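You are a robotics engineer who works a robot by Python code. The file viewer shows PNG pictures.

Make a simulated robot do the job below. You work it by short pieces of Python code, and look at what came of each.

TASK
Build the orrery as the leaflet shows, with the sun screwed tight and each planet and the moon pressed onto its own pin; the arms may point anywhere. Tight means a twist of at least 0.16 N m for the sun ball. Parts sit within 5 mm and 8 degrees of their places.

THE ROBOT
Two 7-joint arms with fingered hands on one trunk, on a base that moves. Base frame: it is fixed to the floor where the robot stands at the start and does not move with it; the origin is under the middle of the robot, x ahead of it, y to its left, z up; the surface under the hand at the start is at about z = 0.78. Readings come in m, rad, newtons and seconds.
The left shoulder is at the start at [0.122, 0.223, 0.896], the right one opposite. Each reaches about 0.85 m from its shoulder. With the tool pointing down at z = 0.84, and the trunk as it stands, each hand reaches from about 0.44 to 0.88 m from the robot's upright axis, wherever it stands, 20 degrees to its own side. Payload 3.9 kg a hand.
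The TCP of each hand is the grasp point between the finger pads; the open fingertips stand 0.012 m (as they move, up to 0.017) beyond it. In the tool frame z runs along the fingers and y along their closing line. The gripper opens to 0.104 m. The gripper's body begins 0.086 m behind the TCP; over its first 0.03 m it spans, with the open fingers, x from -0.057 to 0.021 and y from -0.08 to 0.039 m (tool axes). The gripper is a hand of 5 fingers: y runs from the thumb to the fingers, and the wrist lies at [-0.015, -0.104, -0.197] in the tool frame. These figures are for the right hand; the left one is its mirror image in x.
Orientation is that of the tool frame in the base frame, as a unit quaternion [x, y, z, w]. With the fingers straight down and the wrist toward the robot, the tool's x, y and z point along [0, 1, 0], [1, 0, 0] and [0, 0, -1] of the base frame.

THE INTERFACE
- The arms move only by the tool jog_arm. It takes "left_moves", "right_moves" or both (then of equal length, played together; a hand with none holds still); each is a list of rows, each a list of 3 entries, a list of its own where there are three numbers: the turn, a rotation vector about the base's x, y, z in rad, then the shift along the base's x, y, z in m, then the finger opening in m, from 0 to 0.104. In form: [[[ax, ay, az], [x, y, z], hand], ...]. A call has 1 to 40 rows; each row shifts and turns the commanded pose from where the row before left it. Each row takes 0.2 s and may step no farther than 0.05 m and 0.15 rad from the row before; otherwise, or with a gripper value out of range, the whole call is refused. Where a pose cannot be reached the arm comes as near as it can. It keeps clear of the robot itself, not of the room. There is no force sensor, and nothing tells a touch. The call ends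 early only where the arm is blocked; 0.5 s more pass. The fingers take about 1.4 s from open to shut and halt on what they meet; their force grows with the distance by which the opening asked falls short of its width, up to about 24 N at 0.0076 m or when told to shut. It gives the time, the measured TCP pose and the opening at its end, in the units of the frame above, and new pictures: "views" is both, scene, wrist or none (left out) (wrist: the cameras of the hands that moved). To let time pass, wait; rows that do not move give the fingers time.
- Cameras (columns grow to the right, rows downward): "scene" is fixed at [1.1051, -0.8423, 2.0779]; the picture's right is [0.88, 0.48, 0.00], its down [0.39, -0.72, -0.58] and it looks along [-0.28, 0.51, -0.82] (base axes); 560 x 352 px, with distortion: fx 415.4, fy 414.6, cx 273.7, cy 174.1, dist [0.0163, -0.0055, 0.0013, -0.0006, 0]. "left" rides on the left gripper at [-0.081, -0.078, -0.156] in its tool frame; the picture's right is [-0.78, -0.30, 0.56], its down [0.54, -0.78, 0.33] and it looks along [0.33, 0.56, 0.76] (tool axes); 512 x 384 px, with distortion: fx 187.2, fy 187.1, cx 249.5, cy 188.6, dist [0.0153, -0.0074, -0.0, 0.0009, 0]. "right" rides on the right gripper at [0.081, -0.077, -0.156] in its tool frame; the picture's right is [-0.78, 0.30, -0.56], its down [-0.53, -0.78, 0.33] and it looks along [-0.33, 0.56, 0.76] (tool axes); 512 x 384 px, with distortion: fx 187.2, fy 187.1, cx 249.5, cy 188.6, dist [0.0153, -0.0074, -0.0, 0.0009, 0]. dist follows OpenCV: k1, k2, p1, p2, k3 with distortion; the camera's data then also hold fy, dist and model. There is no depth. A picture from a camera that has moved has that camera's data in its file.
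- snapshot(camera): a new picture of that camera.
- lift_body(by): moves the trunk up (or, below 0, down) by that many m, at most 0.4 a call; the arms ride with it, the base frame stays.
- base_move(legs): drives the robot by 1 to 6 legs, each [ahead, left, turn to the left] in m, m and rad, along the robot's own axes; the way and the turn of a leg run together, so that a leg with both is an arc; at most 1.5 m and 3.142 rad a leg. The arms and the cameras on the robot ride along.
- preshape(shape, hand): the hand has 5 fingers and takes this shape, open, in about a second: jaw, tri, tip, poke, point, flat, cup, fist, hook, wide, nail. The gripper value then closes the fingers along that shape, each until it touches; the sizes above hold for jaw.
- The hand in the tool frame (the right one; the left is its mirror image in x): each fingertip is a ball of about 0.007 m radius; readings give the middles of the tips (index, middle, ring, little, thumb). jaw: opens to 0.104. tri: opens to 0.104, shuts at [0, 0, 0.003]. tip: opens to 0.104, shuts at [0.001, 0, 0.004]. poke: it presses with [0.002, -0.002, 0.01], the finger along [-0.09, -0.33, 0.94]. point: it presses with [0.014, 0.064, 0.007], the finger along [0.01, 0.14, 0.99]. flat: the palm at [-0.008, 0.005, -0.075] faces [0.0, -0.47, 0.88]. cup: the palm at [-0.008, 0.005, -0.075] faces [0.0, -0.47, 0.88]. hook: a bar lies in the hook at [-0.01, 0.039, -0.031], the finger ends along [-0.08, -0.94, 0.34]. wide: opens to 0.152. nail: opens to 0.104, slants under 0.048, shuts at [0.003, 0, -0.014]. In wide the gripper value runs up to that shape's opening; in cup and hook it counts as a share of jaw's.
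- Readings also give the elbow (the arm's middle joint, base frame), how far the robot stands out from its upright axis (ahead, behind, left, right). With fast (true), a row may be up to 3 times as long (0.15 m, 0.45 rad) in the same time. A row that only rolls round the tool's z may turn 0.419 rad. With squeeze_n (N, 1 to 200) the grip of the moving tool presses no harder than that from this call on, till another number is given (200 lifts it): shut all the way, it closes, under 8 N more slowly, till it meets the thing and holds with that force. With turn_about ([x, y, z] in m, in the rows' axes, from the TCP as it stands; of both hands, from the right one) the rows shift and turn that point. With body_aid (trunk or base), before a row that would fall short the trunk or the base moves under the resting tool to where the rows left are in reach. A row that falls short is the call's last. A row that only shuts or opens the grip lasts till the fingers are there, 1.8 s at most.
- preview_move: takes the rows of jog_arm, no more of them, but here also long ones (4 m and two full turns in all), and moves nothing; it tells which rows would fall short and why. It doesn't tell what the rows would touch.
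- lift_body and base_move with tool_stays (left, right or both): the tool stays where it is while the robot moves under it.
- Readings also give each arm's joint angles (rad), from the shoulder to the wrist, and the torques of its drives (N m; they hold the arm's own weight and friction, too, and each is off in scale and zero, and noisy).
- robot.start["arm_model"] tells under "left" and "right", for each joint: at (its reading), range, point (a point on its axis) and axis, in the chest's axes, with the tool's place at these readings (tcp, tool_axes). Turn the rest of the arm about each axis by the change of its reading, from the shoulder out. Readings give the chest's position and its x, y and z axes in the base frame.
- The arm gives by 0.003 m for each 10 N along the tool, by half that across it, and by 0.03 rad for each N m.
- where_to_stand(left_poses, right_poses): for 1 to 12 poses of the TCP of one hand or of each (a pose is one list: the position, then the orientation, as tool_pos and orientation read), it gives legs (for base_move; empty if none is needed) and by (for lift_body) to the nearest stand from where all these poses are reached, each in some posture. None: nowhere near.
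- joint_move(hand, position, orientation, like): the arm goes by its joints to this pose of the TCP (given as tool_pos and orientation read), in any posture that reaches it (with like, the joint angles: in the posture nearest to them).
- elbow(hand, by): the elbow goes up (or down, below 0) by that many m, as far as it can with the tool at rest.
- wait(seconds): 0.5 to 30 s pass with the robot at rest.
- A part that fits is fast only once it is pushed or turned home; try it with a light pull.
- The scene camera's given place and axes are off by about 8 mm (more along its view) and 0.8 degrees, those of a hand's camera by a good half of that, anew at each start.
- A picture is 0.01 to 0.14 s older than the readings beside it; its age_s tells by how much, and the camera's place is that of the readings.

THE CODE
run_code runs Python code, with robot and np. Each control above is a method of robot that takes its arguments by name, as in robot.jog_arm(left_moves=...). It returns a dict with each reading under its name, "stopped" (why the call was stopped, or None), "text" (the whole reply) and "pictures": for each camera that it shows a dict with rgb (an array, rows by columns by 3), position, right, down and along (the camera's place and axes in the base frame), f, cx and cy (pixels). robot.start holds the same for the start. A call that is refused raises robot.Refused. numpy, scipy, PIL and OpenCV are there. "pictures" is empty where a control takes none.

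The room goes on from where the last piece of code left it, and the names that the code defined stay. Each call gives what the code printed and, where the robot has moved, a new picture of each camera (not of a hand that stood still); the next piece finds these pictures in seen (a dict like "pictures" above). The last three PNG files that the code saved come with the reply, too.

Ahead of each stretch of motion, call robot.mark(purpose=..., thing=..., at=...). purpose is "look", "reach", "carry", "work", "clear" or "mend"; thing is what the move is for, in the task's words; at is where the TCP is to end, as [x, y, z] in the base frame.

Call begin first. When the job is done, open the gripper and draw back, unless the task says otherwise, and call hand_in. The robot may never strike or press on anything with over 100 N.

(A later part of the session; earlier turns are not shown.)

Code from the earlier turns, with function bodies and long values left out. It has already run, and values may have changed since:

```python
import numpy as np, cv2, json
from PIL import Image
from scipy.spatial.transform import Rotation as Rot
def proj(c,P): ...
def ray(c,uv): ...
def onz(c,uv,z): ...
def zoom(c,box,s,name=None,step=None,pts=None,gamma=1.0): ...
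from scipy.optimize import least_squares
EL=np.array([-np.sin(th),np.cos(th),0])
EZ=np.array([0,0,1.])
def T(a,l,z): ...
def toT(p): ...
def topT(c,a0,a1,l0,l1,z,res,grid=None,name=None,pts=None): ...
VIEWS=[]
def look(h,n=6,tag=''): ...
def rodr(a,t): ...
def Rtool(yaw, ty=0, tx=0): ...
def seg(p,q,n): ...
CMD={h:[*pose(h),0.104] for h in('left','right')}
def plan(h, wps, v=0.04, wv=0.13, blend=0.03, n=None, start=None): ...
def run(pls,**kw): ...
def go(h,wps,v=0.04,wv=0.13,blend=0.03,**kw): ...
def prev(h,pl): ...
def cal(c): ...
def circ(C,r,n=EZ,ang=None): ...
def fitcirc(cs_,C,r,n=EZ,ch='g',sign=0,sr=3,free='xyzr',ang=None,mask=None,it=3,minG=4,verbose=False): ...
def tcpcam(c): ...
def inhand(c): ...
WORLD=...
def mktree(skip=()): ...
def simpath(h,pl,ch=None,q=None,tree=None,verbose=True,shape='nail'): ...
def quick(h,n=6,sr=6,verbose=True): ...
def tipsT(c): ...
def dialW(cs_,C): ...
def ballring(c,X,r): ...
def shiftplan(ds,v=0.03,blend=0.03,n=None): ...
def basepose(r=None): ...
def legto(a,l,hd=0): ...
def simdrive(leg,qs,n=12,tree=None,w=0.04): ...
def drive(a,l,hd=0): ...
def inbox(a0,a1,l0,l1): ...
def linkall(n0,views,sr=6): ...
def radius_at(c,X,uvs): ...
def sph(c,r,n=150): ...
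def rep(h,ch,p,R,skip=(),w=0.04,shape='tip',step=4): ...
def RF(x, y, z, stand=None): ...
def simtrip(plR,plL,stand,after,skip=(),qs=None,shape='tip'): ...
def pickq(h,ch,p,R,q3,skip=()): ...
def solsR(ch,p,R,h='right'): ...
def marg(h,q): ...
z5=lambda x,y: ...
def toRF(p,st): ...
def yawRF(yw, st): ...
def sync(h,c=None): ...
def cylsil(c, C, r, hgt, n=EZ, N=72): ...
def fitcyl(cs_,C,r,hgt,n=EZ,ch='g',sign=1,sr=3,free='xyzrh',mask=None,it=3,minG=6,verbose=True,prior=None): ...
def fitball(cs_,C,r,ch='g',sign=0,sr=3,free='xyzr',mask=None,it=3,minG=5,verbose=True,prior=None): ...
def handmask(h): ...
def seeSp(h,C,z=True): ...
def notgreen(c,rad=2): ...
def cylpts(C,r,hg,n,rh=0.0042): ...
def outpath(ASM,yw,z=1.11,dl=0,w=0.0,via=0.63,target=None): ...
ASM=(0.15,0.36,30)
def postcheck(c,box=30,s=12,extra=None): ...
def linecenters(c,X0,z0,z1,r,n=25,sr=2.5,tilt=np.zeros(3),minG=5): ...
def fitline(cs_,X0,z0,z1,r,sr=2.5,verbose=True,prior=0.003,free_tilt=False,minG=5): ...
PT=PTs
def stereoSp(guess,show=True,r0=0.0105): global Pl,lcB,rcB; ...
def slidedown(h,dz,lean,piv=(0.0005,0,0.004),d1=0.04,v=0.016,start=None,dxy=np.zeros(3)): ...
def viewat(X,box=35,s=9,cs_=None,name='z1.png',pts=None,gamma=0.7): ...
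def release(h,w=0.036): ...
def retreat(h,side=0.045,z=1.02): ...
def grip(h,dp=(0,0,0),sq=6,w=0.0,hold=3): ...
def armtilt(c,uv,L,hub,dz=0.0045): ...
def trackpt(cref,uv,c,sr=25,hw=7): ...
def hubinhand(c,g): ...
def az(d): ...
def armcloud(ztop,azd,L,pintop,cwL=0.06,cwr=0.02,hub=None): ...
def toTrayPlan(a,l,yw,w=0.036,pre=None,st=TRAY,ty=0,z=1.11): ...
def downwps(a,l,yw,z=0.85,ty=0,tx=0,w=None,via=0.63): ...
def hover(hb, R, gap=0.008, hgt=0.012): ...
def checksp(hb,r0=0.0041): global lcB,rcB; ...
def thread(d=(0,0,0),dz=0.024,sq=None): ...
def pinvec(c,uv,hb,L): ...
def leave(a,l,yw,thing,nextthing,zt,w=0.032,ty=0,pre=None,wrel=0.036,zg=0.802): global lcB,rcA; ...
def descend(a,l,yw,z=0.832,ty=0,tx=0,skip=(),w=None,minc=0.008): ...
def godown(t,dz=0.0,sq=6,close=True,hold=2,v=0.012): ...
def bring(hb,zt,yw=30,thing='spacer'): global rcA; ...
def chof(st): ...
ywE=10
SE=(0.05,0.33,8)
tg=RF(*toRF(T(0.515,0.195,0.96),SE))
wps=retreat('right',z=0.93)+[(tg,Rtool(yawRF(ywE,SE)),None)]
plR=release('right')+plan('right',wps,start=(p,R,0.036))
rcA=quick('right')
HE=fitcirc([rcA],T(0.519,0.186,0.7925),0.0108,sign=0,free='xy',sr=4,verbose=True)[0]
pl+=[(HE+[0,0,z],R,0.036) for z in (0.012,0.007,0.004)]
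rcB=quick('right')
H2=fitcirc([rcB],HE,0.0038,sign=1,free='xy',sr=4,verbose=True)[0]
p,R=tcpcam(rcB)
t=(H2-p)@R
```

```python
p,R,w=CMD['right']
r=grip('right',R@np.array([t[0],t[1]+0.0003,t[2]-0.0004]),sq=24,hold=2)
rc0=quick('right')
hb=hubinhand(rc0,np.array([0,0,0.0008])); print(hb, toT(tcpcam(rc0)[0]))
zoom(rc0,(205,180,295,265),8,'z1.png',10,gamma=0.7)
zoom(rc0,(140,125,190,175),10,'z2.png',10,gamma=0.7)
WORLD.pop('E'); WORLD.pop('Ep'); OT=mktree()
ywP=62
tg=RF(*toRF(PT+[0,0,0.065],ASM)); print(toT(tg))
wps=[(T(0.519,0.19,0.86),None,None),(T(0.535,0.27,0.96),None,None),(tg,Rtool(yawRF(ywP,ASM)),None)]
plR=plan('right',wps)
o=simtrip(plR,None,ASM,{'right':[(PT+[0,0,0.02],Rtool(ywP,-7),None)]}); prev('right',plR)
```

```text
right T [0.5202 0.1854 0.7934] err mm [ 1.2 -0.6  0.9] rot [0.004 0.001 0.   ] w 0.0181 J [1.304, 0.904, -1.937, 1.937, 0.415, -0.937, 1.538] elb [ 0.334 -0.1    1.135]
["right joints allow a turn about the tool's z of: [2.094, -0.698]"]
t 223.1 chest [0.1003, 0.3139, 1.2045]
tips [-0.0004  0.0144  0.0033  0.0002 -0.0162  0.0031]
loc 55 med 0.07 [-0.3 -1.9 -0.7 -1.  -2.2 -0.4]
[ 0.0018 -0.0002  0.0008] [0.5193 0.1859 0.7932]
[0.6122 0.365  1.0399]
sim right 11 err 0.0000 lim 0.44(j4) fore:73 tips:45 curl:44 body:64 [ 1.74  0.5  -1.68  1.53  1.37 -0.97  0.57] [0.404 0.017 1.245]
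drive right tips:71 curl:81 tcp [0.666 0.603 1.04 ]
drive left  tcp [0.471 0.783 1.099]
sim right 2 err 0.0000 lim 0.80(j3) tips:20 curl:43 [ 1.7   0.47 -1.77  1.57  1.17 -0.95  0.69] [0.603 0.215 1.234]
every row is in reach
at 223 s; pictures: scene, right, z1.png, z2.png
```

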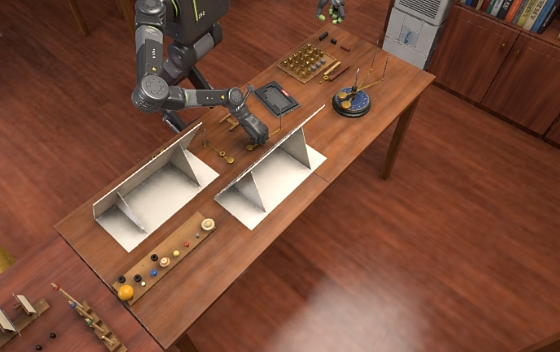

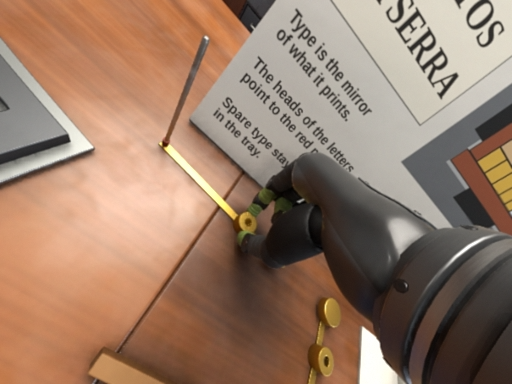

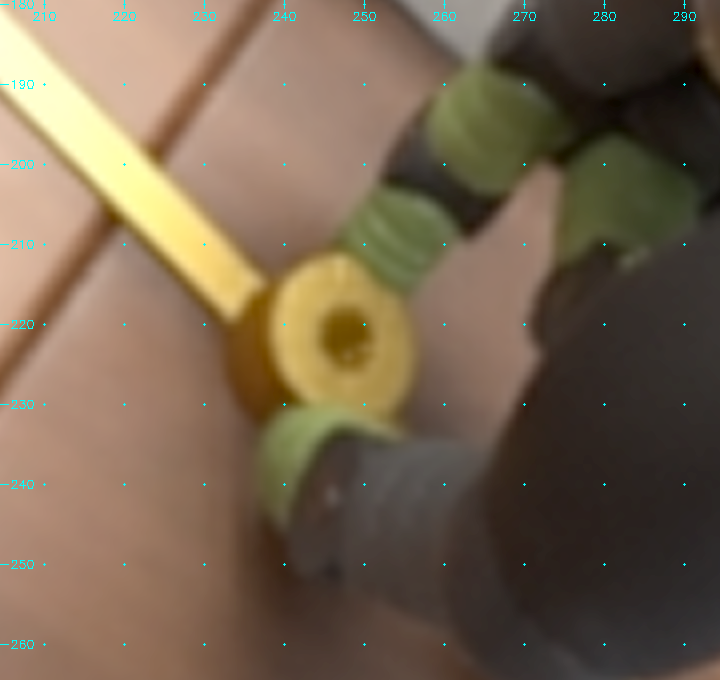

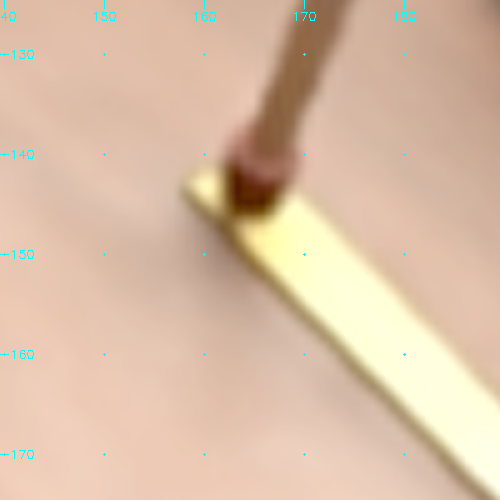

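```python
robot.mark(purpose='carry',thing='Mars arm',at=[float(x) for x in np.r_[PT[:2],0.887]])
uv0=(164.7,143.5)
p0,R0=tcpcam(rc0); X=onz(rc0,uv0,0.7885); v0=(X-p0)@R0-hb; LC=np.linalg.norm(v0); print(v0,LC)
r=run({'right':[tuple(CMD['right'])]+plR})
def pitchnow(c,hb):
    uv,s=trackpt(rc0,uv0,c,sr=30); v1=pinvec(c,uv,hb,LC)
    rot=np.degrees(np.arctan2(v0[2],v0[0])-np.arctan2(v1[2],v1[0])); rot=(rot+180)%360-180
    print('uv',uv,'%.2f'%s,v1,'turn about tool y %.1f'%rot,'world pitch %.1f'%np.degrees((tcpcam(c)[1]@v1-R0@v0)[2]/LC)); return rot
c=look('right'); hb=hubinhand(c,hb); print(hb); rot=pitchnow(c,hb)
if r['right_width']>0.009 and abs(rot)<20:
    r=drive(*ASM)
    rcA=quick('right'); sync('right',rcA); hb=hubinhand(rcA,hb); print(hb); rot=pitchnow(rcA,hb)
    zoom(rcA,(140,110,280,250),6,'z2.png',10,gamma=0.7)
```

```text
[0.1025 0.0269 0.0044] 0.10605833016051948
right T [0.614  0.3638 1.0404] err mm [ 1.8 -1.2  0.5] rot [ 0.     0.    -0.001] w 0.0002 J [1.726, 0.51, -1.662, 1.541, 1.354, -0.984, 0.576] elb [0.404 0.012 1.243]
["right joints allow a turn about the tool's z of: [2.269, -1.571]"]
t 226.2 chest [0.1005, 0.3138, 1.2042]
[ 0.001  -0.0038  0.0008]
code107:5: RuntimeWarning: invalid value encountered in sqrt
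  s=-b+np.sqrt(b*b-cc); return o+s*d-hb
uv [167.7 125.5] 0.63 [nan nan nan] turn about tool y nan world pitch nan
at 226 s; pictures: scene, right
```

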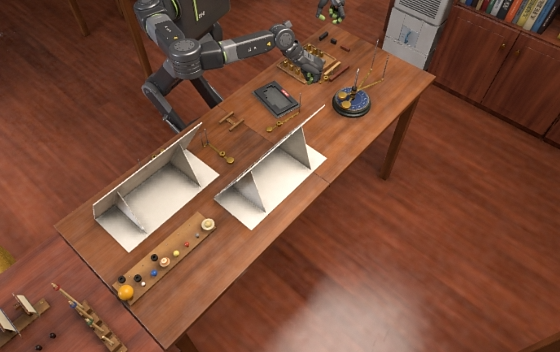

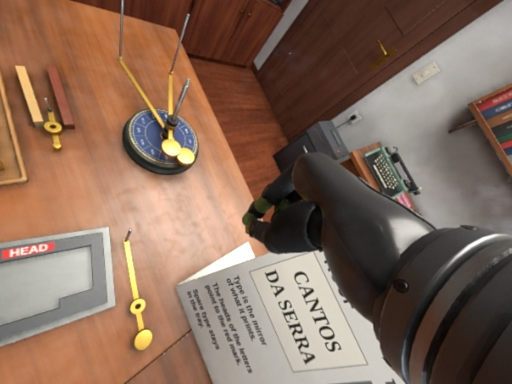

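```python
rcA=quick('right'); lcB=quick('left')
X=onz(rcA,(138,306),0.7925); print(toT(X))
HE=fitcirc([rcA],X,0.0108,sign=0,free='xy',sr=4,verbose=True)[0]
topT(rcA,0.40,0.66,0.16,0.46,0.7925,0.0004,0.02,'z1.png')
viewat(HE,60,5,cs_=[rcA,lcB],name='z2.png')
Image.fromarray(lcB['rgb']).save('z3.png')
```

```text
loc 100 med 0.06 [ 0.2 -0.4  0.7 -0.8 -2.9  0.3]
loc 120 med 0.09 [ 0.5  2.   0.5  4.9 -0.7 -0.2]
[0.518  0.3053 0.7925]
circ [0.5131 0.3093 0.7925] r 0.0108 tilt [0. 0.] n [72] med 0.08
at 226 s; pictures: z1.png, z2.png, z3.png
```

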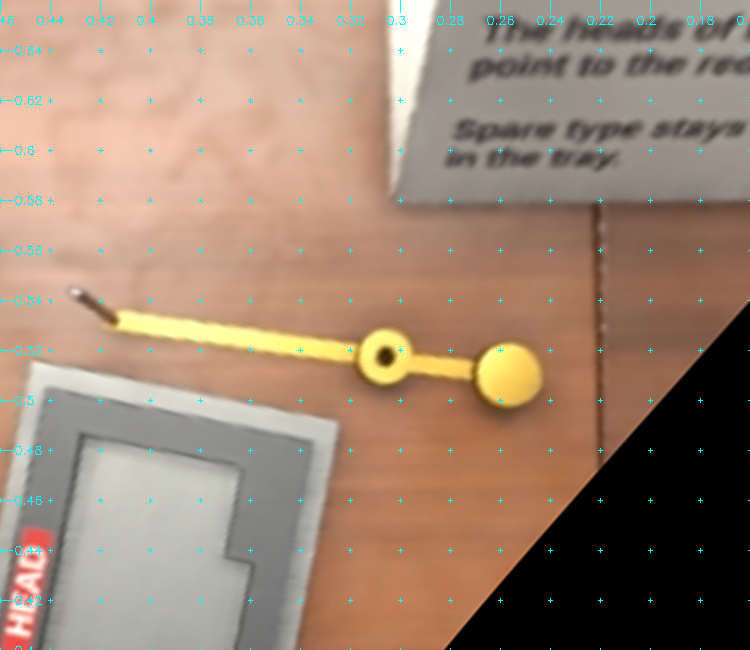

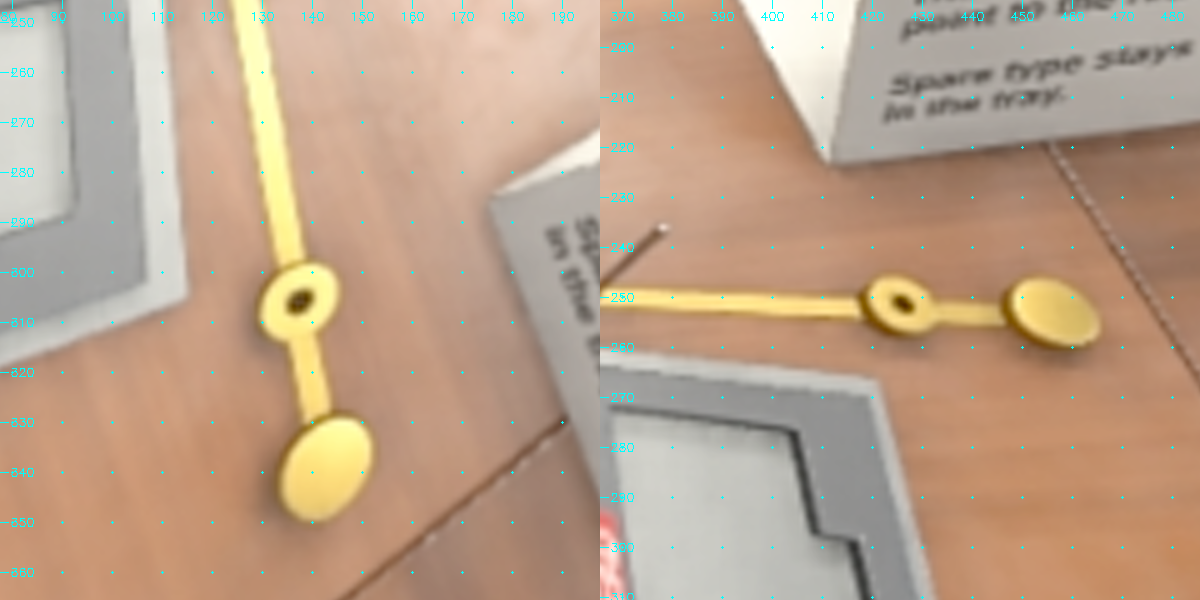

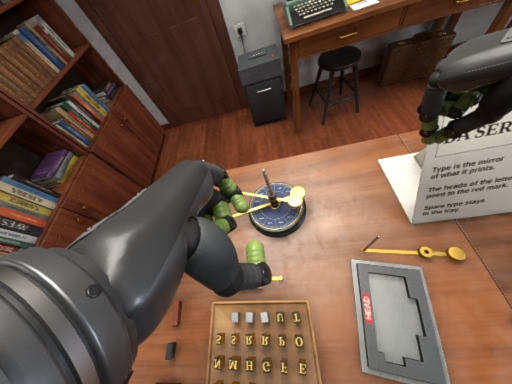

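```python
HE=fitcirc([rcA,lcB],T(0.5177,0.306,0.7925),0.0038,sign=1,free='xy',sr=2,verbose=True)[0]
WORLD['Ep']=np.vstack([seg(T(0.532,0.413,0.785),T(0.532,0.413,0.893),30),circ(T(0.51,0.256,0.793),0.014)[0][::4]]); OT=mktree()
ywE=14; R=Rtool(ywE)
tgt=HE+R@np.array([0.0008,0,0])
pl=plan('right',[(tgt+[0,0,0.15],R,0.034),(tgt+[0,0,0.02],None,None)],v=0.04)
pl+=[(tgt+[0,0,z],R,0.034) for z in (0.012,0.007,0.004)]
simpath('right',pl,shape='tip'); prev('right',pl)
robot.mark(purpose='mend',thing='Mars arm',at=[float(x) for x in HE])
sync('right',rcA)
r=run({'right':pl},squeeze_n=200)
rcB=quick('right')
H2=fitcirc([rcB],HE,0.0038,sign=1,free='xy',sr=4,verbose=True)[0]
p,R=tcpcam(rcB); t=(H2-p)@R; print(t, rcB['tips'][[0,4]])
viewat(H2,40,9,cs_=[rcB],pts=circ(H2,0.0108)[0][::6])
```

```text
circ [0.513  0.3093 0.7925] r 0.0038 tilt [0. 0.] n [72, 72] med 0.10
sim right 12 err 0.0001 lim 0.49(j4) upper:65 fore:75 tips:18 curl:35 thenar:58 body:61 [ 1.33  0.56 -1.94  1.84  0.48 -1.08  1.63] [ 0.389 -0.003  1.123]
every row is in reach
right T [0.5129 0.3103 0.7992] err mm [0.1 0.2 2.7] rot [-0.001  0.001 -0.   ] w 0.0328 J [1.344, 0.562, -1.936, 1.857, 0.489, -1.1, 1.623] elb [ 0.393 -0.006  1.124]
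["right joints allow a turn about the tool's z of: [2.094, -0.873]"]
t 229.2 chest [0.1006, 0.3131, 1.1998]
loc 29 med 0.06 [-0.9 -2.4  1.  -9.5 -1.9  2.8]
circ [0.5128 0.3102 0.7925] r 0.0038 tilt [0. 0.] n [72] med 0.20
[-0.0019  0.0014  0.0046] [[ 0.0004  0.0242  0.0046]
 [ 0.0001 -0.0256  0.0035]]
at 229 s; pictures: scene, right, z1.png
```

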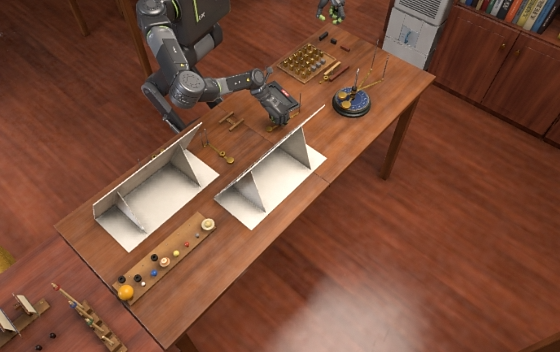

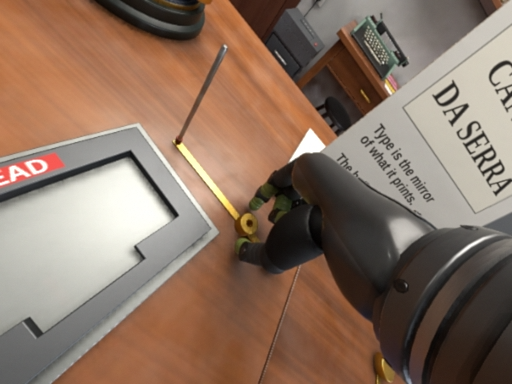

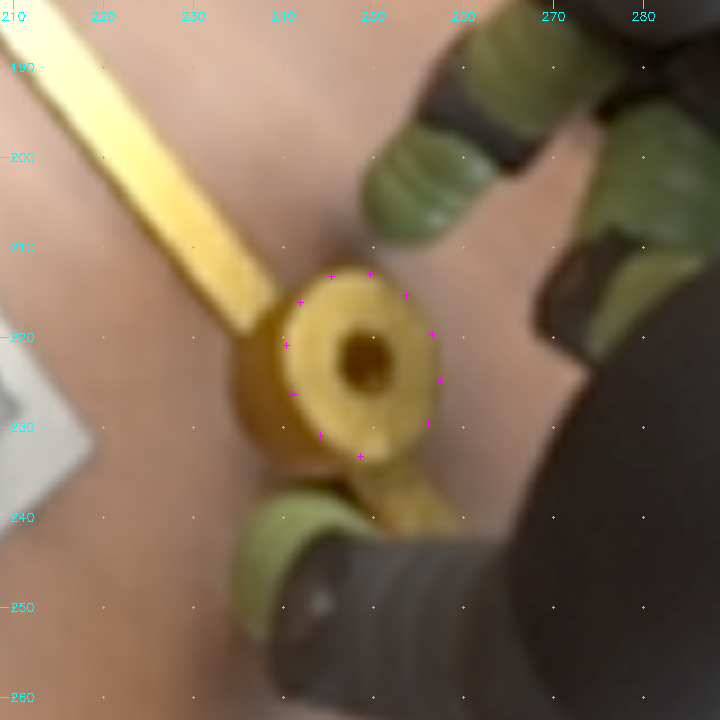

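```python
p,R,w=CMD['right']; d=R@np.array([-0.0012,0.0016,0.0046])
r=run({'right':[(p+d*0.6,R,w),(p+d,R,w)]})
rcB=quick('right')
hb=hubinhand(rcB,np.array([-0.0008,0,0.0005])); print(hb, toT(tcpcam(rcB)[0]), rcB['tips'][[0,4]])
zoom(rcB,(205,180,295,265),8,'z1.png',10,gamma=0.7);
```

```text
right T [0.5145 0.3095 0.7943] err mm [-0.2  0.2  2.4] rot [-0.001  0.001  0.003] w 0.0328 J [1.333, 0.56, -1.936, 1.841, 0.482, -1.087, 1.621] elb [ 0.391 -0.007  1.118]
["right joints allow a turn about the tool's z of: [2.094, -0.873]"]
t 230.3 chest [0.1005, 0.313, 1.1999]
loc 27 med 0.06 [-1.1 -2.1  0.5 -5.1 -0.5  2.7]
[-0.001  -0.0011  0.0005] [0.5139 0.3112 0.7935] [[ 0.0004  0.0242  0.0046]
 [ 0.0001 -0.0256  0.0035]]
at 230 s; pictures: scene, right, z1.png
```

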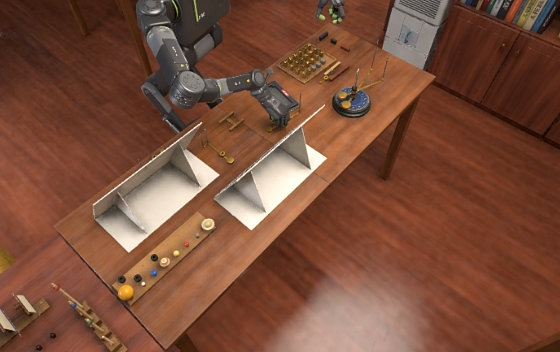

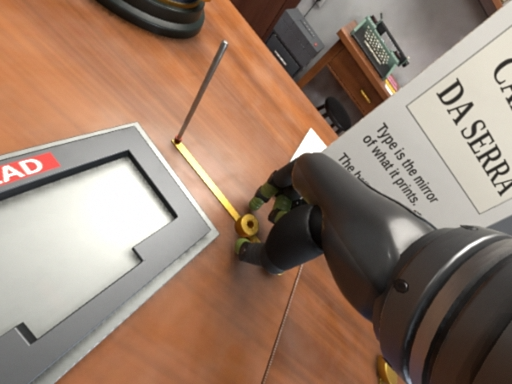

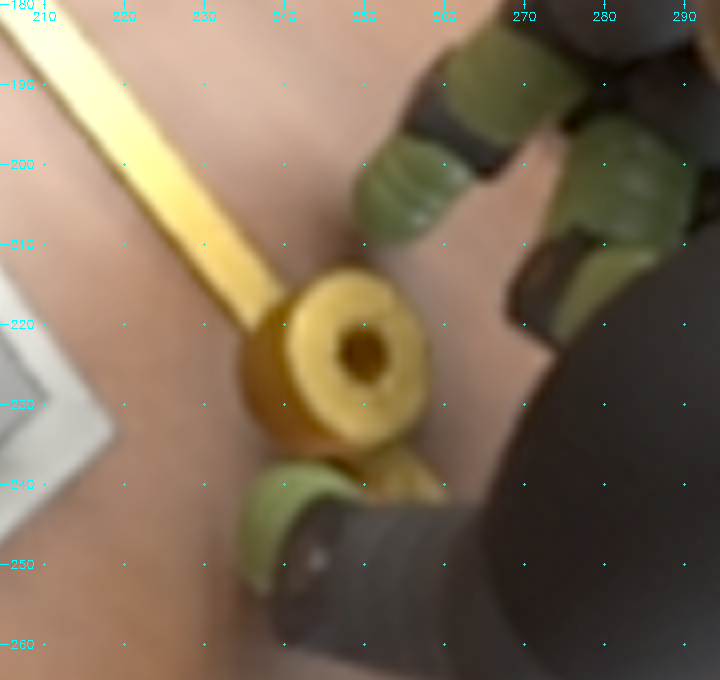

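```python
p,R,w=CMD['right']
r=grip('right',(0,0,0),sq=12,hold=4)
rc0=quick('right')
hb=hubinhand(rc0,np.array([-0.0008,0,0.0008])); print(hb, toT(tcpcam(rc0)[0]))
zoom(rc0,(205,180,295,265),8,'z1.png',10,gamma=0.7)
zoom(rc0,(150,30,250,160),6,'z2.png',10,gamma=0.7);
```

```text
right T [0.5145 0.3095 0.7942] err mm [-0.2  0.2  2.3] rot [-0.001  0.001 -0.   ] w 0.0171 J [1.333, 0.56, -1.936, 1.843, 0.482, -1.089, 1.621] elb [ 0.391 -0.007  1.118]
["right joints allow a turn about the tool's z of: [2.094, -0.873]"]
t 232.2 chest [0.1006, 0.313, 1.1999]
tips [-0.001   0.0135  0.0039  0.0012 -0.0174  0.003 ]
loc 27 med 0.05 [-0.6 -2.1  0.7 -5.2 -1.2  2.3]
[-0.0009 -0.0007  0.0008] [0.5142 0.311  0.7934]
at 232 s; pictures: scene, right, z1.png, z2.png
```

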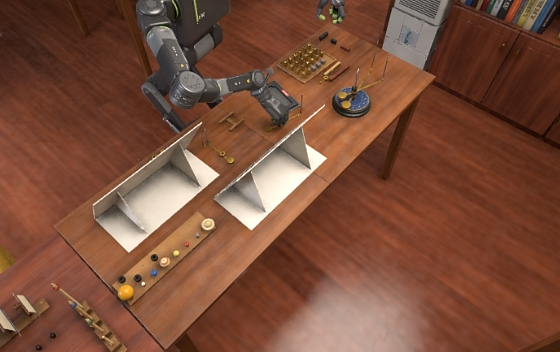

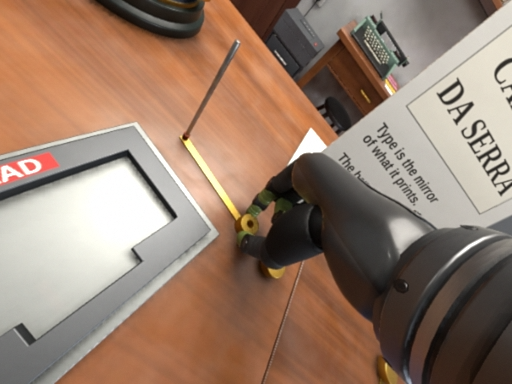

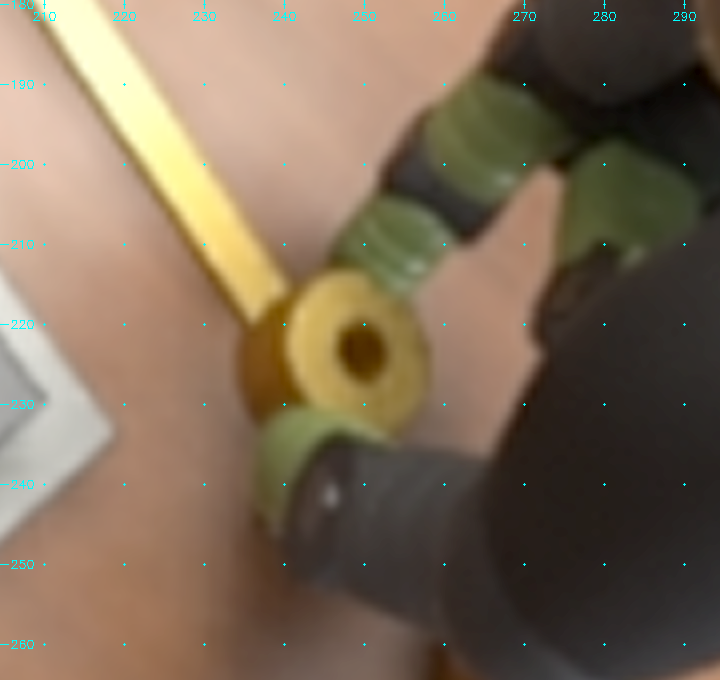

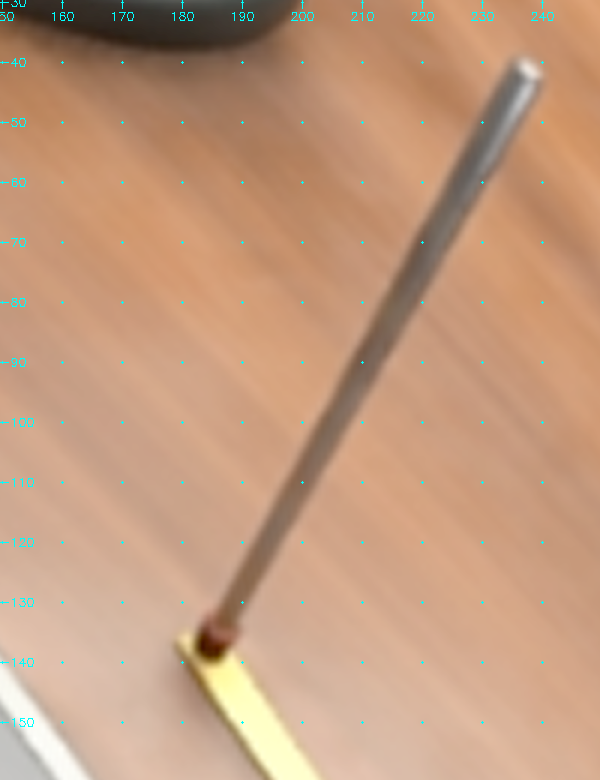

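```python
robot.mark(purpose='carry',thing='Mars arm',at=[float(x) for x in np.r_[PT[:2],0.887]])
c_first=[c for c in VIEWS if c['cam']=='right'][-6]; print(c_first['id'],toT(c_first['tp']),c_first['w'])
uv0=(184.7,136.7); uvt0=(237.7,41.5)
p,R,w=CMD['right']
r=run({'right':[(p+[0,0,z],R,0.0) for z in (0.005,0.015,0.03)]})
c=quick('right'); hb1=hubinhand(c,hb); print(hb1,c['tips'][[0,4]])
zoom(c,(150,20,290,260),4,'z2.png',10,gamma=0.7)
zoom(c_first,(150,20,290,260),4,'z1.png',10,gamma=0.7);
```

```text
116 [0.5202 0.1854 0.7934] 0.0181
right T [0.5159 0.3107 0.8254] err mm [1.2 1.4 3.5] rot [0.    0.    0.003] w 0.0171 J [1.384, 0.583, -1.904, 1.904, 0.543, -1.133, 1.59] elb [ 0.393 -0.009  1.133]
["right joints allow a turn about the tool's z of: [1.92, -0.873]"]
t 233.2 chest [0.1005, 0.313, 1.1999]
loc 39 med 0.13 [-0.1 -1.2 -0.6 -1.1 -0.1  2.6]
[-0.0008 -0.0007  0.0008] [[-0.001   0.0135  0.0039]
 [ 0.0012 -0.0174  0.003 ]]
at 233 s; pictures: scene, right, z2.png, z1.png
```

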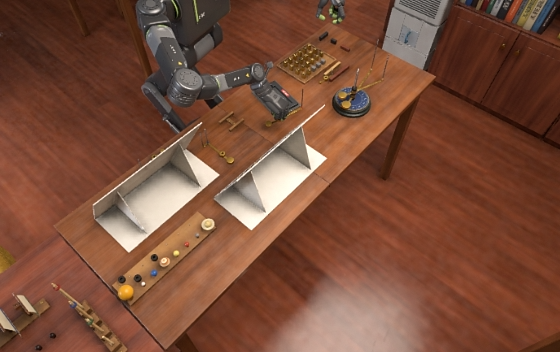

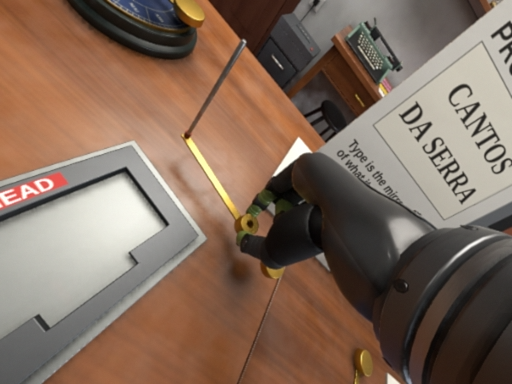

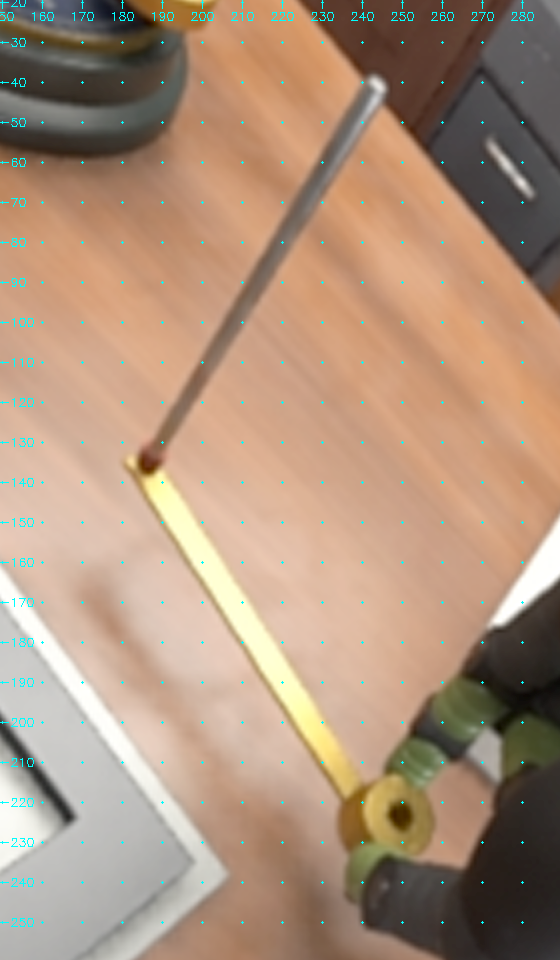

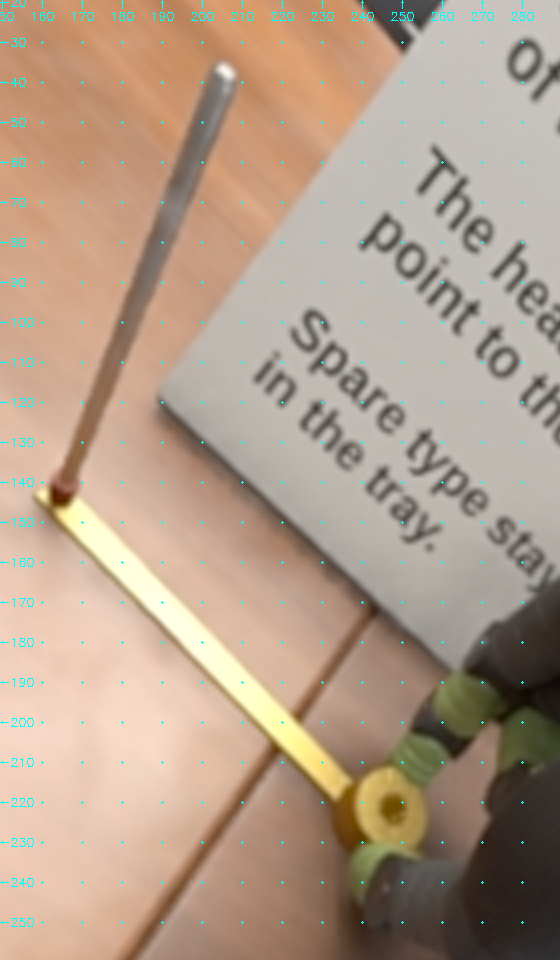

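```python
def armcal(c,hb,uvb,uvt,dz=0.003):
    t=inhand(c); p,R=tcpcam(c); dn=R.T@(-EZ)
    e1=np.array([1.,0,0]); e1-=dn*(e1@dn); e1/=np.linalg.norm(e1); e2=np.cross(dn,e1)
    def f(x):
        B=hb+x[0]*e1+x[1]*e2+dz*dn; return np.r_[proj(t,B)-uvb,proj(t,B-x[2]*dn)-uvt]
    o=least_squares(f,[0.08,0.02,0.08],x_scale=0.01); print('L,h',np.hypot(*o.x[:2]),o.x[2],'az in tool',np.degrees(np.arctan2(o.x[1],o.x[0])),'res',o.fun)
    return np.hypot(*o.x[:2]),o.x[2],dz,np.arctan2(o.x[1],o.x[0])
def armpose(c,hb,uvb,uvt,M):
    L,h,dz,a0=M; t=inhand(c)
    Rf=lambda x:Rot.from_rotvec([x[0],x[1],0]).as_matrix()@rodr([0,0,1],x[2])
    def f(x):
        Q=Rf(x); return np.r_[proj(t,hb+Q@[L,0,dz])-uvb,proj(t,hb+Q@[L,0,dz-h])-uvt]
    o=least_squares(f,[0,0,a0],x_scale=0.1); Q=Rf(o.x); up=tcpcam(c)[1]@Q@[0,0,-1]
    print('tilt about tool x,y; az',np.round(np.degrees(o.x),1),'res',np.round(o.fun,1),'axis in table (deg)',np.round(np.degrees(toT(up)[:2]),1)); return Q
ME=armcal(c_first,np.array([0.0018,-0.0002,0.0008]),(164.7,143.5),(205.8,37.5))
Q=armpose(rc0,hb,uv0,uvt0,ME)
Q=armpose(c,hb1,(186.5,135),(243.8,41),ME)
```

```text
L,h 0.10952815284618145 0.10270339123961442 az in tool 14.79609813023926 res [-0.0319 -0.0124  0.0175  0.0068]
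tilt about tool x,y; az [ 2.5  0.1 26.6] res [ 0.3  0.8  0.1 -0.7] axis in table (deg) [2.6 0.6]
tilt about tool x,y; az [ 2.4  1.4 27.4] res [ 0.2  0.7  0.1 -0.7] axis in table (deg) [ 2.5 -0.8]
at 233 s; pictures: none, as the robot has not moved
```

```python
WORLD.pop('Ep'); OT=mktree(); ywP=72
tg=RF(*toRF(PT+[0,0,0.06],ASM))
wps=[(T(0.53,0.325,0.93),None,None),(tg,Rtool(yawRF(ywP,ASM)),None)]
plR=plan('right',wps)
o=simtrip(plR,None,ASM,{'right':[(PT+[0,0,0.02],Rtool(ywP,-4),None)]})
r=run({'right':plR})
c=look('right'); hb1=hubinhand(c,hb); print(hb1)
if r['right_width']>0.009 and np.linalg.norm(hb1-hb)<0.001:
    r=drive(*ASM)
    rcA=quick('right'); sync('right',rcA); hb=hubinhand(rcA,hb); print(hb)
    zoom(rcA,(150,20,290,260),4,'z2.png',10,gamma=0.7)
```

```text
sim right 10 err 0.0001 lim 0.57(j4) upper:75 tips:41 curl:60 body:78 [ 1.73  0.51 -1.68  1.48  1.52 -0.91  0.3 ] [0.404 0.014 1.239]
drive right tips:65 curl:81 body:98 tcp [0.666 0.603 1.035]
drive left  tcp [0.471 0.783 1.098]
sim right 2 err 0.0000 lim 0.82(j3) tips:20 curl:42 [ 1.7   0.5  -1.75  1.52  1.38 -0.86  0.38] [0.605 0.204 1.228]
right T [0.6118 0.3645 1.0354] err mm [-0.4 -0.5  0.5] rot [-0.004  0.     0.004] w 0.017 J [1.752, 0.517, -1.681, 1.501, 1.524, -0.925, 0.305] elb [0.406 0.012 1.239]
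["right joints allow a turn about the tool's z of: [2.443, -1.396]"]
t 236.5 chest [0.1024, 0.3131, 1.1968]
[-0.0007 -0.0004  0.0008]
leg [ 0.111 -0.009  0.383] now [0.1544 0.3572 0.    ] hd 30.5 None
left [0.4746 0.7849 1.0978] err [7.3 2.3 1. ] [-0.002  0.003 -0.005] 0.03
right [0.666  0.604  1.0357] err [-2.1 -1.1  0.8] [-0.004 -0.001 -0.004] 0.017
t 238.5 chest [0.2156, 0.309, 1.197]
loc 59 med 0.11 [-0.9 -1.  -0.7 -1.4  1.5 -4.3]
[-0.0012 -0.0008  0.0008]
at 239 s; pictures: scene, right, left, z2.png
```

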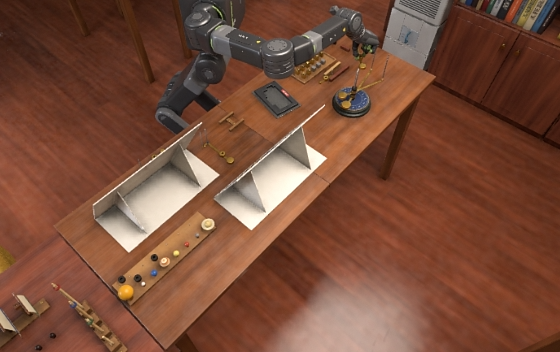

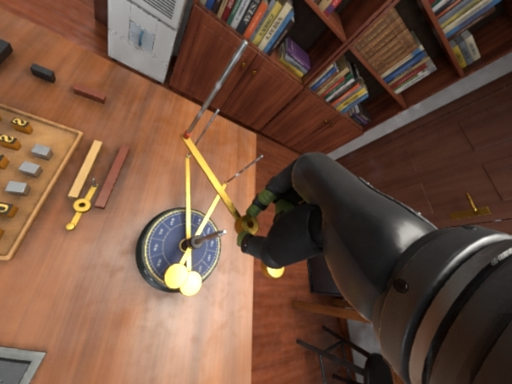

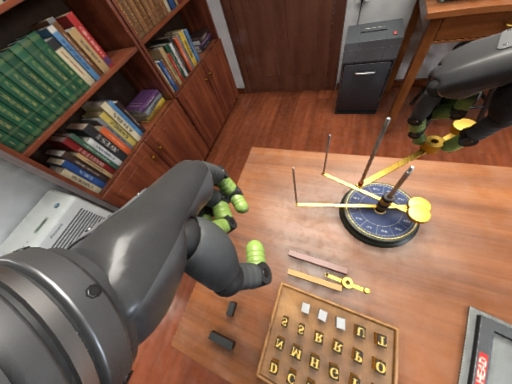

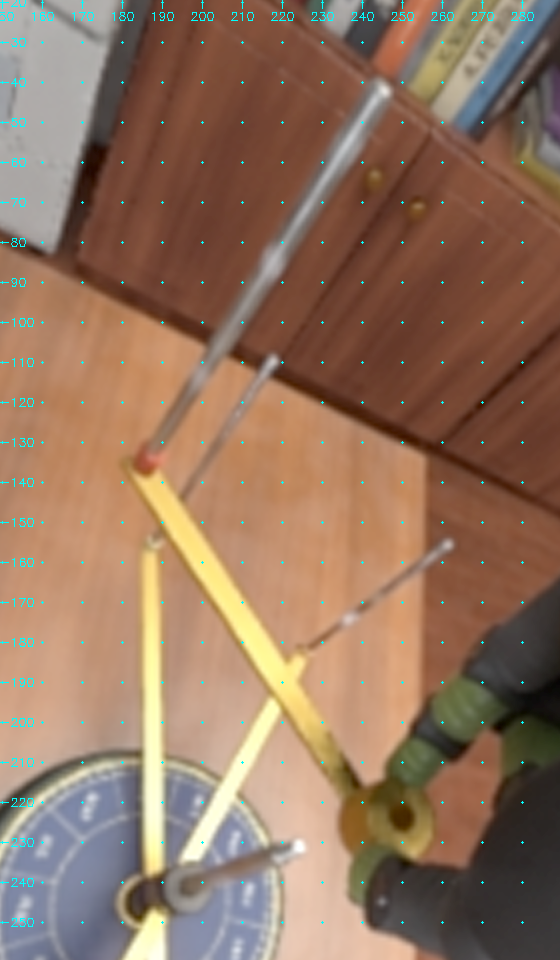

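```python
lcB=quick('left')
Q=armpose(rcA,hb,(186.2,135),(245,41.7),ME)
p,R=tcpcam(rcA); L,h,dz,_=ME
P=p+np.array([hb,hb+Q@[L,0,dz],hb+Q@[L,0,dz-h]])@R.T
zoom(lcB,(345,105,485,200),8,'z1.png',10,gamma=0.7,pts=proj(cal(lcB),P));
```

```text
loc 70 med 0.08 [ 0.4  0.7  0.2 -1.1 -0.4 -1.2]
tilt about tool x,y; az [ 2.6  1.8 26.9] res [ 0.3  1.   0.1 -0.9] axis in table (deg) [2.2 2.2]
at 239 s; pictures: z1.png
```

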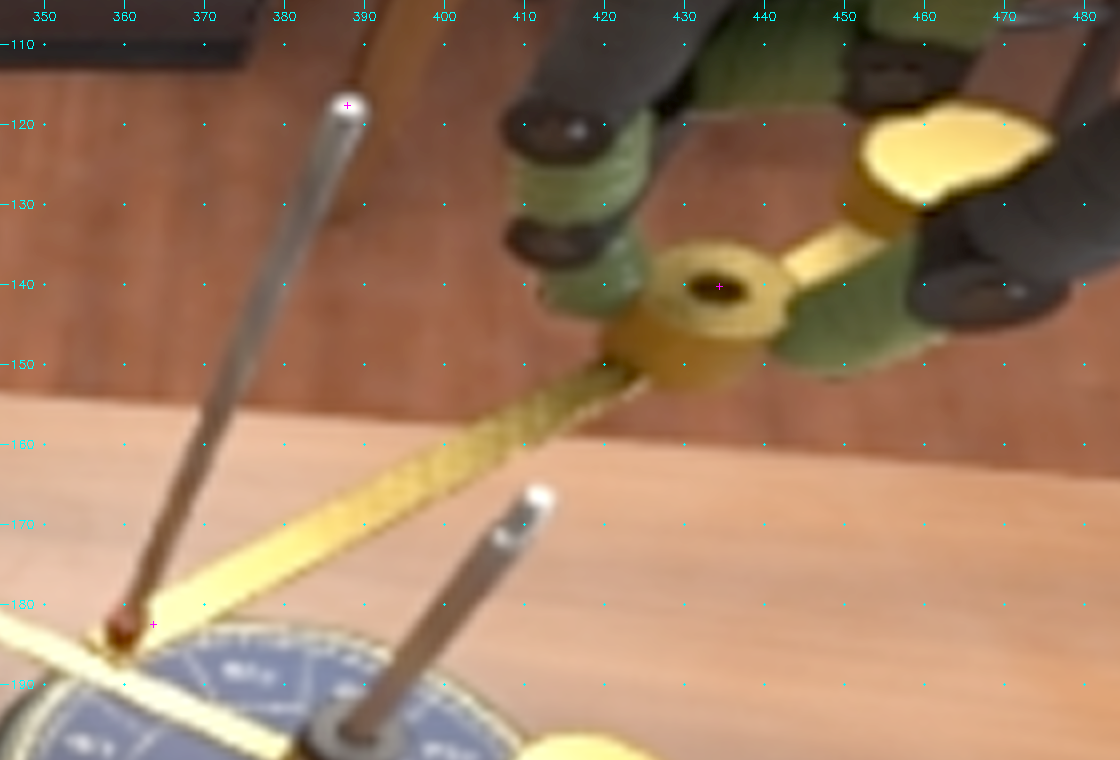

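```python
def tri(obs):
    A=np.zeros((3,3));b=np.zeros(3)
    for c,uv in obs:
        cc=cal(c); d=ray(cc,uv); d=d/np.linalg.norm(d); M=np.eye(3)-np.outer(d,d); A+=M; b+=M@cc['position']
    X=np.linalg.solve(A,b); return X,[np.round(proj(cal(c),X)-uv,2) for c,uv in obs]
B,e1=tri([(rcA,(186.2,135)),(lcB,(359.8,183.5))]); Tp,e2=tri([(rcA,(245,41.7)),(lcB,(388,117.7))]); Hh,e3=tri([(rcA,proj(inhand(rcA),hb)),(lcB,(434,140.3))])
print(toT(B-Hh),toT(Tp-B),np.linalg.norm(B-Hh),np.degrees(toT(Tp-B)[:2]/(Tp-B)[2]),e1,e2,e3,(Hh-p)@R)
```

```text
[-0.0787  0.0802 -0.0059] [0.0041 0.0001 0.1058] 0.11249083445365438 [2.2375 0.0357] [array([-0.02,  0.01]), array([-0.01, -0.02])] [array([ 0.18, -0.06]), array([-0.01,  0.13])] [array([ 0.05, -0.02]), array([0.01, 0.04])] [-0.0016 -0.0004  0.0014]
at 239 s; pictures: none, as the robot has not moved
```

```python
hb=(Hh-p)@R; hb=hubinhand(rcA,np.r_[hb[:2],0.001])
Rn=rodr(EL,np.radians(-2.2))@CMD['right'][1]
r=go('right',[(hover(hb,Rn,0.007),Rn,None)],v=0.015,wv=0.06)
hb,H=checksp(hb,0.0038)
```

```text
right T [0.6663 0.6051 0.9948] err mm [ 1.5  0.8 -0. ] rot [ 0.004 -0.    -0.004] w 0.017 J [1.677, 0.511, -1.728, 1.524, 1.388, -0.843, 0.37] elb [0.607 0.201 1.226]
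["right joints allow a turn about the tool's z of: [2.618, -1.396]"]
t 240.0 chest [0.2129, 0.3075, 1.2033]
loc 47 med 0.09 [-0.9 -0.3 -0.9  0.7  1.1 -3.7]
loc 67 med 0.08 [ 0.3 -0.1  0.3 -0.1 -0.  -2. ]
in hand [-0.0014 -0.0008  0.001 ] hole-tip [-0.0005 -0.0001  0.0195] cmd-cam [ 0.0006 -0.     -0.0005]
at 240 s; pictures: scene, right, z1.png
```

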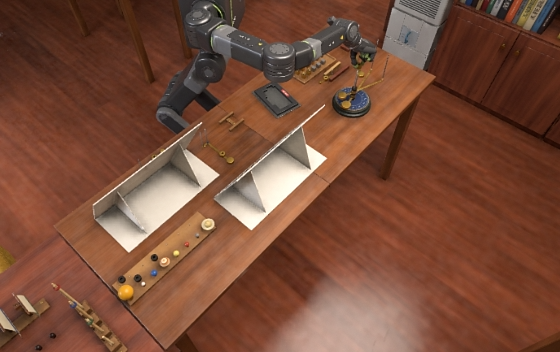

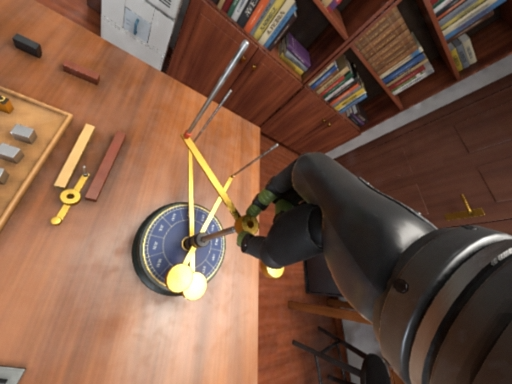

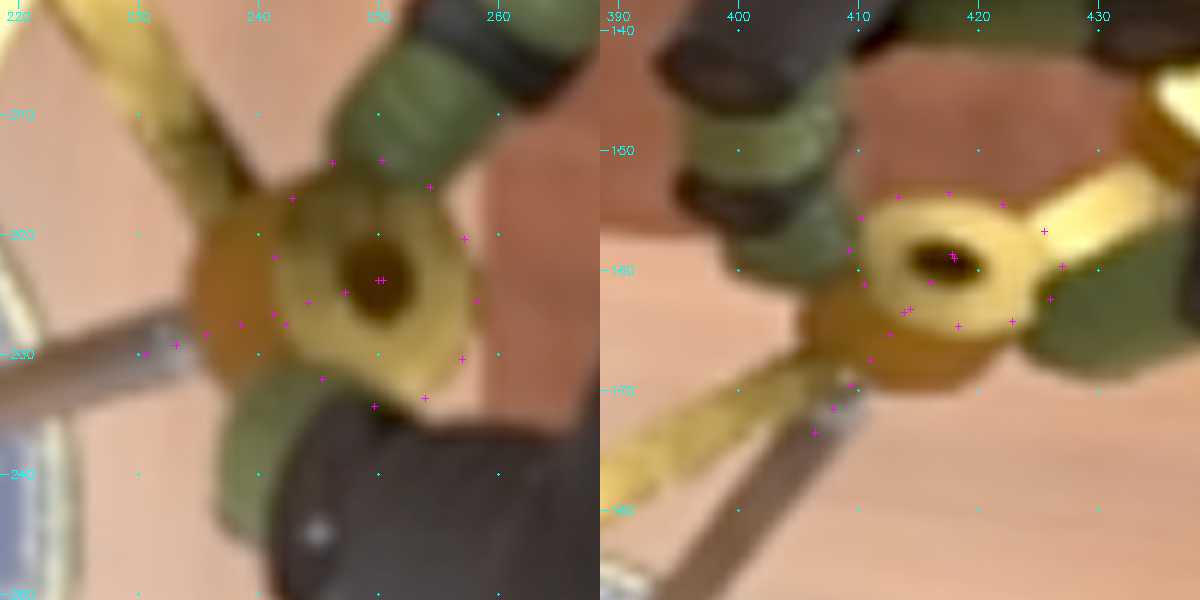

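```python
r=thread(T(0.0003,0,0),0.012)
hb1,H=checksp(hb,0.0038); print(hb1-hb)
if np.linalg.norm(hb1-hb)<0.0008:
    r=thread(dz=0.012,sq=8); hb2,H=checksp(hb,0.0038)
```

```text
right T [0.6662 0.6059 0.9842] err mm [1.1 1.6 1.4] rot [ 0.004 -0.    -0.004] w 0.017 J [1.655, 0.508, -1.731, 1.517, 1.368, -0.829, 0.374] elb [0.608 0.201 1.218]
["right joints allow a turn about the tool's z of: [2.618, -1.396]"]
t 241.8 chest [0.2129, 0.3075, 1.2033]
loc 48 med 0.08 [-0.2  0.8 -1.1 -0.3 -0.5 -5.5]
loc 66 med 0.09 [ 0.2  0.2  0.2  0.5  0.4 -2.3]
in hand [-0.0012 -0.0008  0.001 ] hole-tip [0.0001 0.0006 0.0078] cmd-cam [-0.     -0.0006 -0.0009]
[0.0002 0.     0.    ]
right T [0.6664 0.6042 0.9721] err mm [ 1.3 -0.1  1.3] rot [ 0.005  0.002 -0.004] w 0.0167 J [1.634, 0.51, -1.738, 1.518, 1.344, -0.81, 0.382] elb [0.608 0.2   1.214]
["right joints allow a turn about the tool's z of: [2.618, -1.396]"]
t 242.7 chest [0.213, 0.3076, 1.2033]
loc 50 med 0.09 [ 0.7  0.5 -1.3  1.4  0.4 -2.5]
loc 67 med 0.08 [ 0.4 -0.1  0.1  0.1 -0.3 -1.8]
in hand [-0.0009 -0.0011  0.001 ] hole-tip [-0.0006 -0.001  -0.0039] cmd-cam [ 0.0004  0.0008 -0.0011]
at 243 s; pictures: scene, right, z1.png
```

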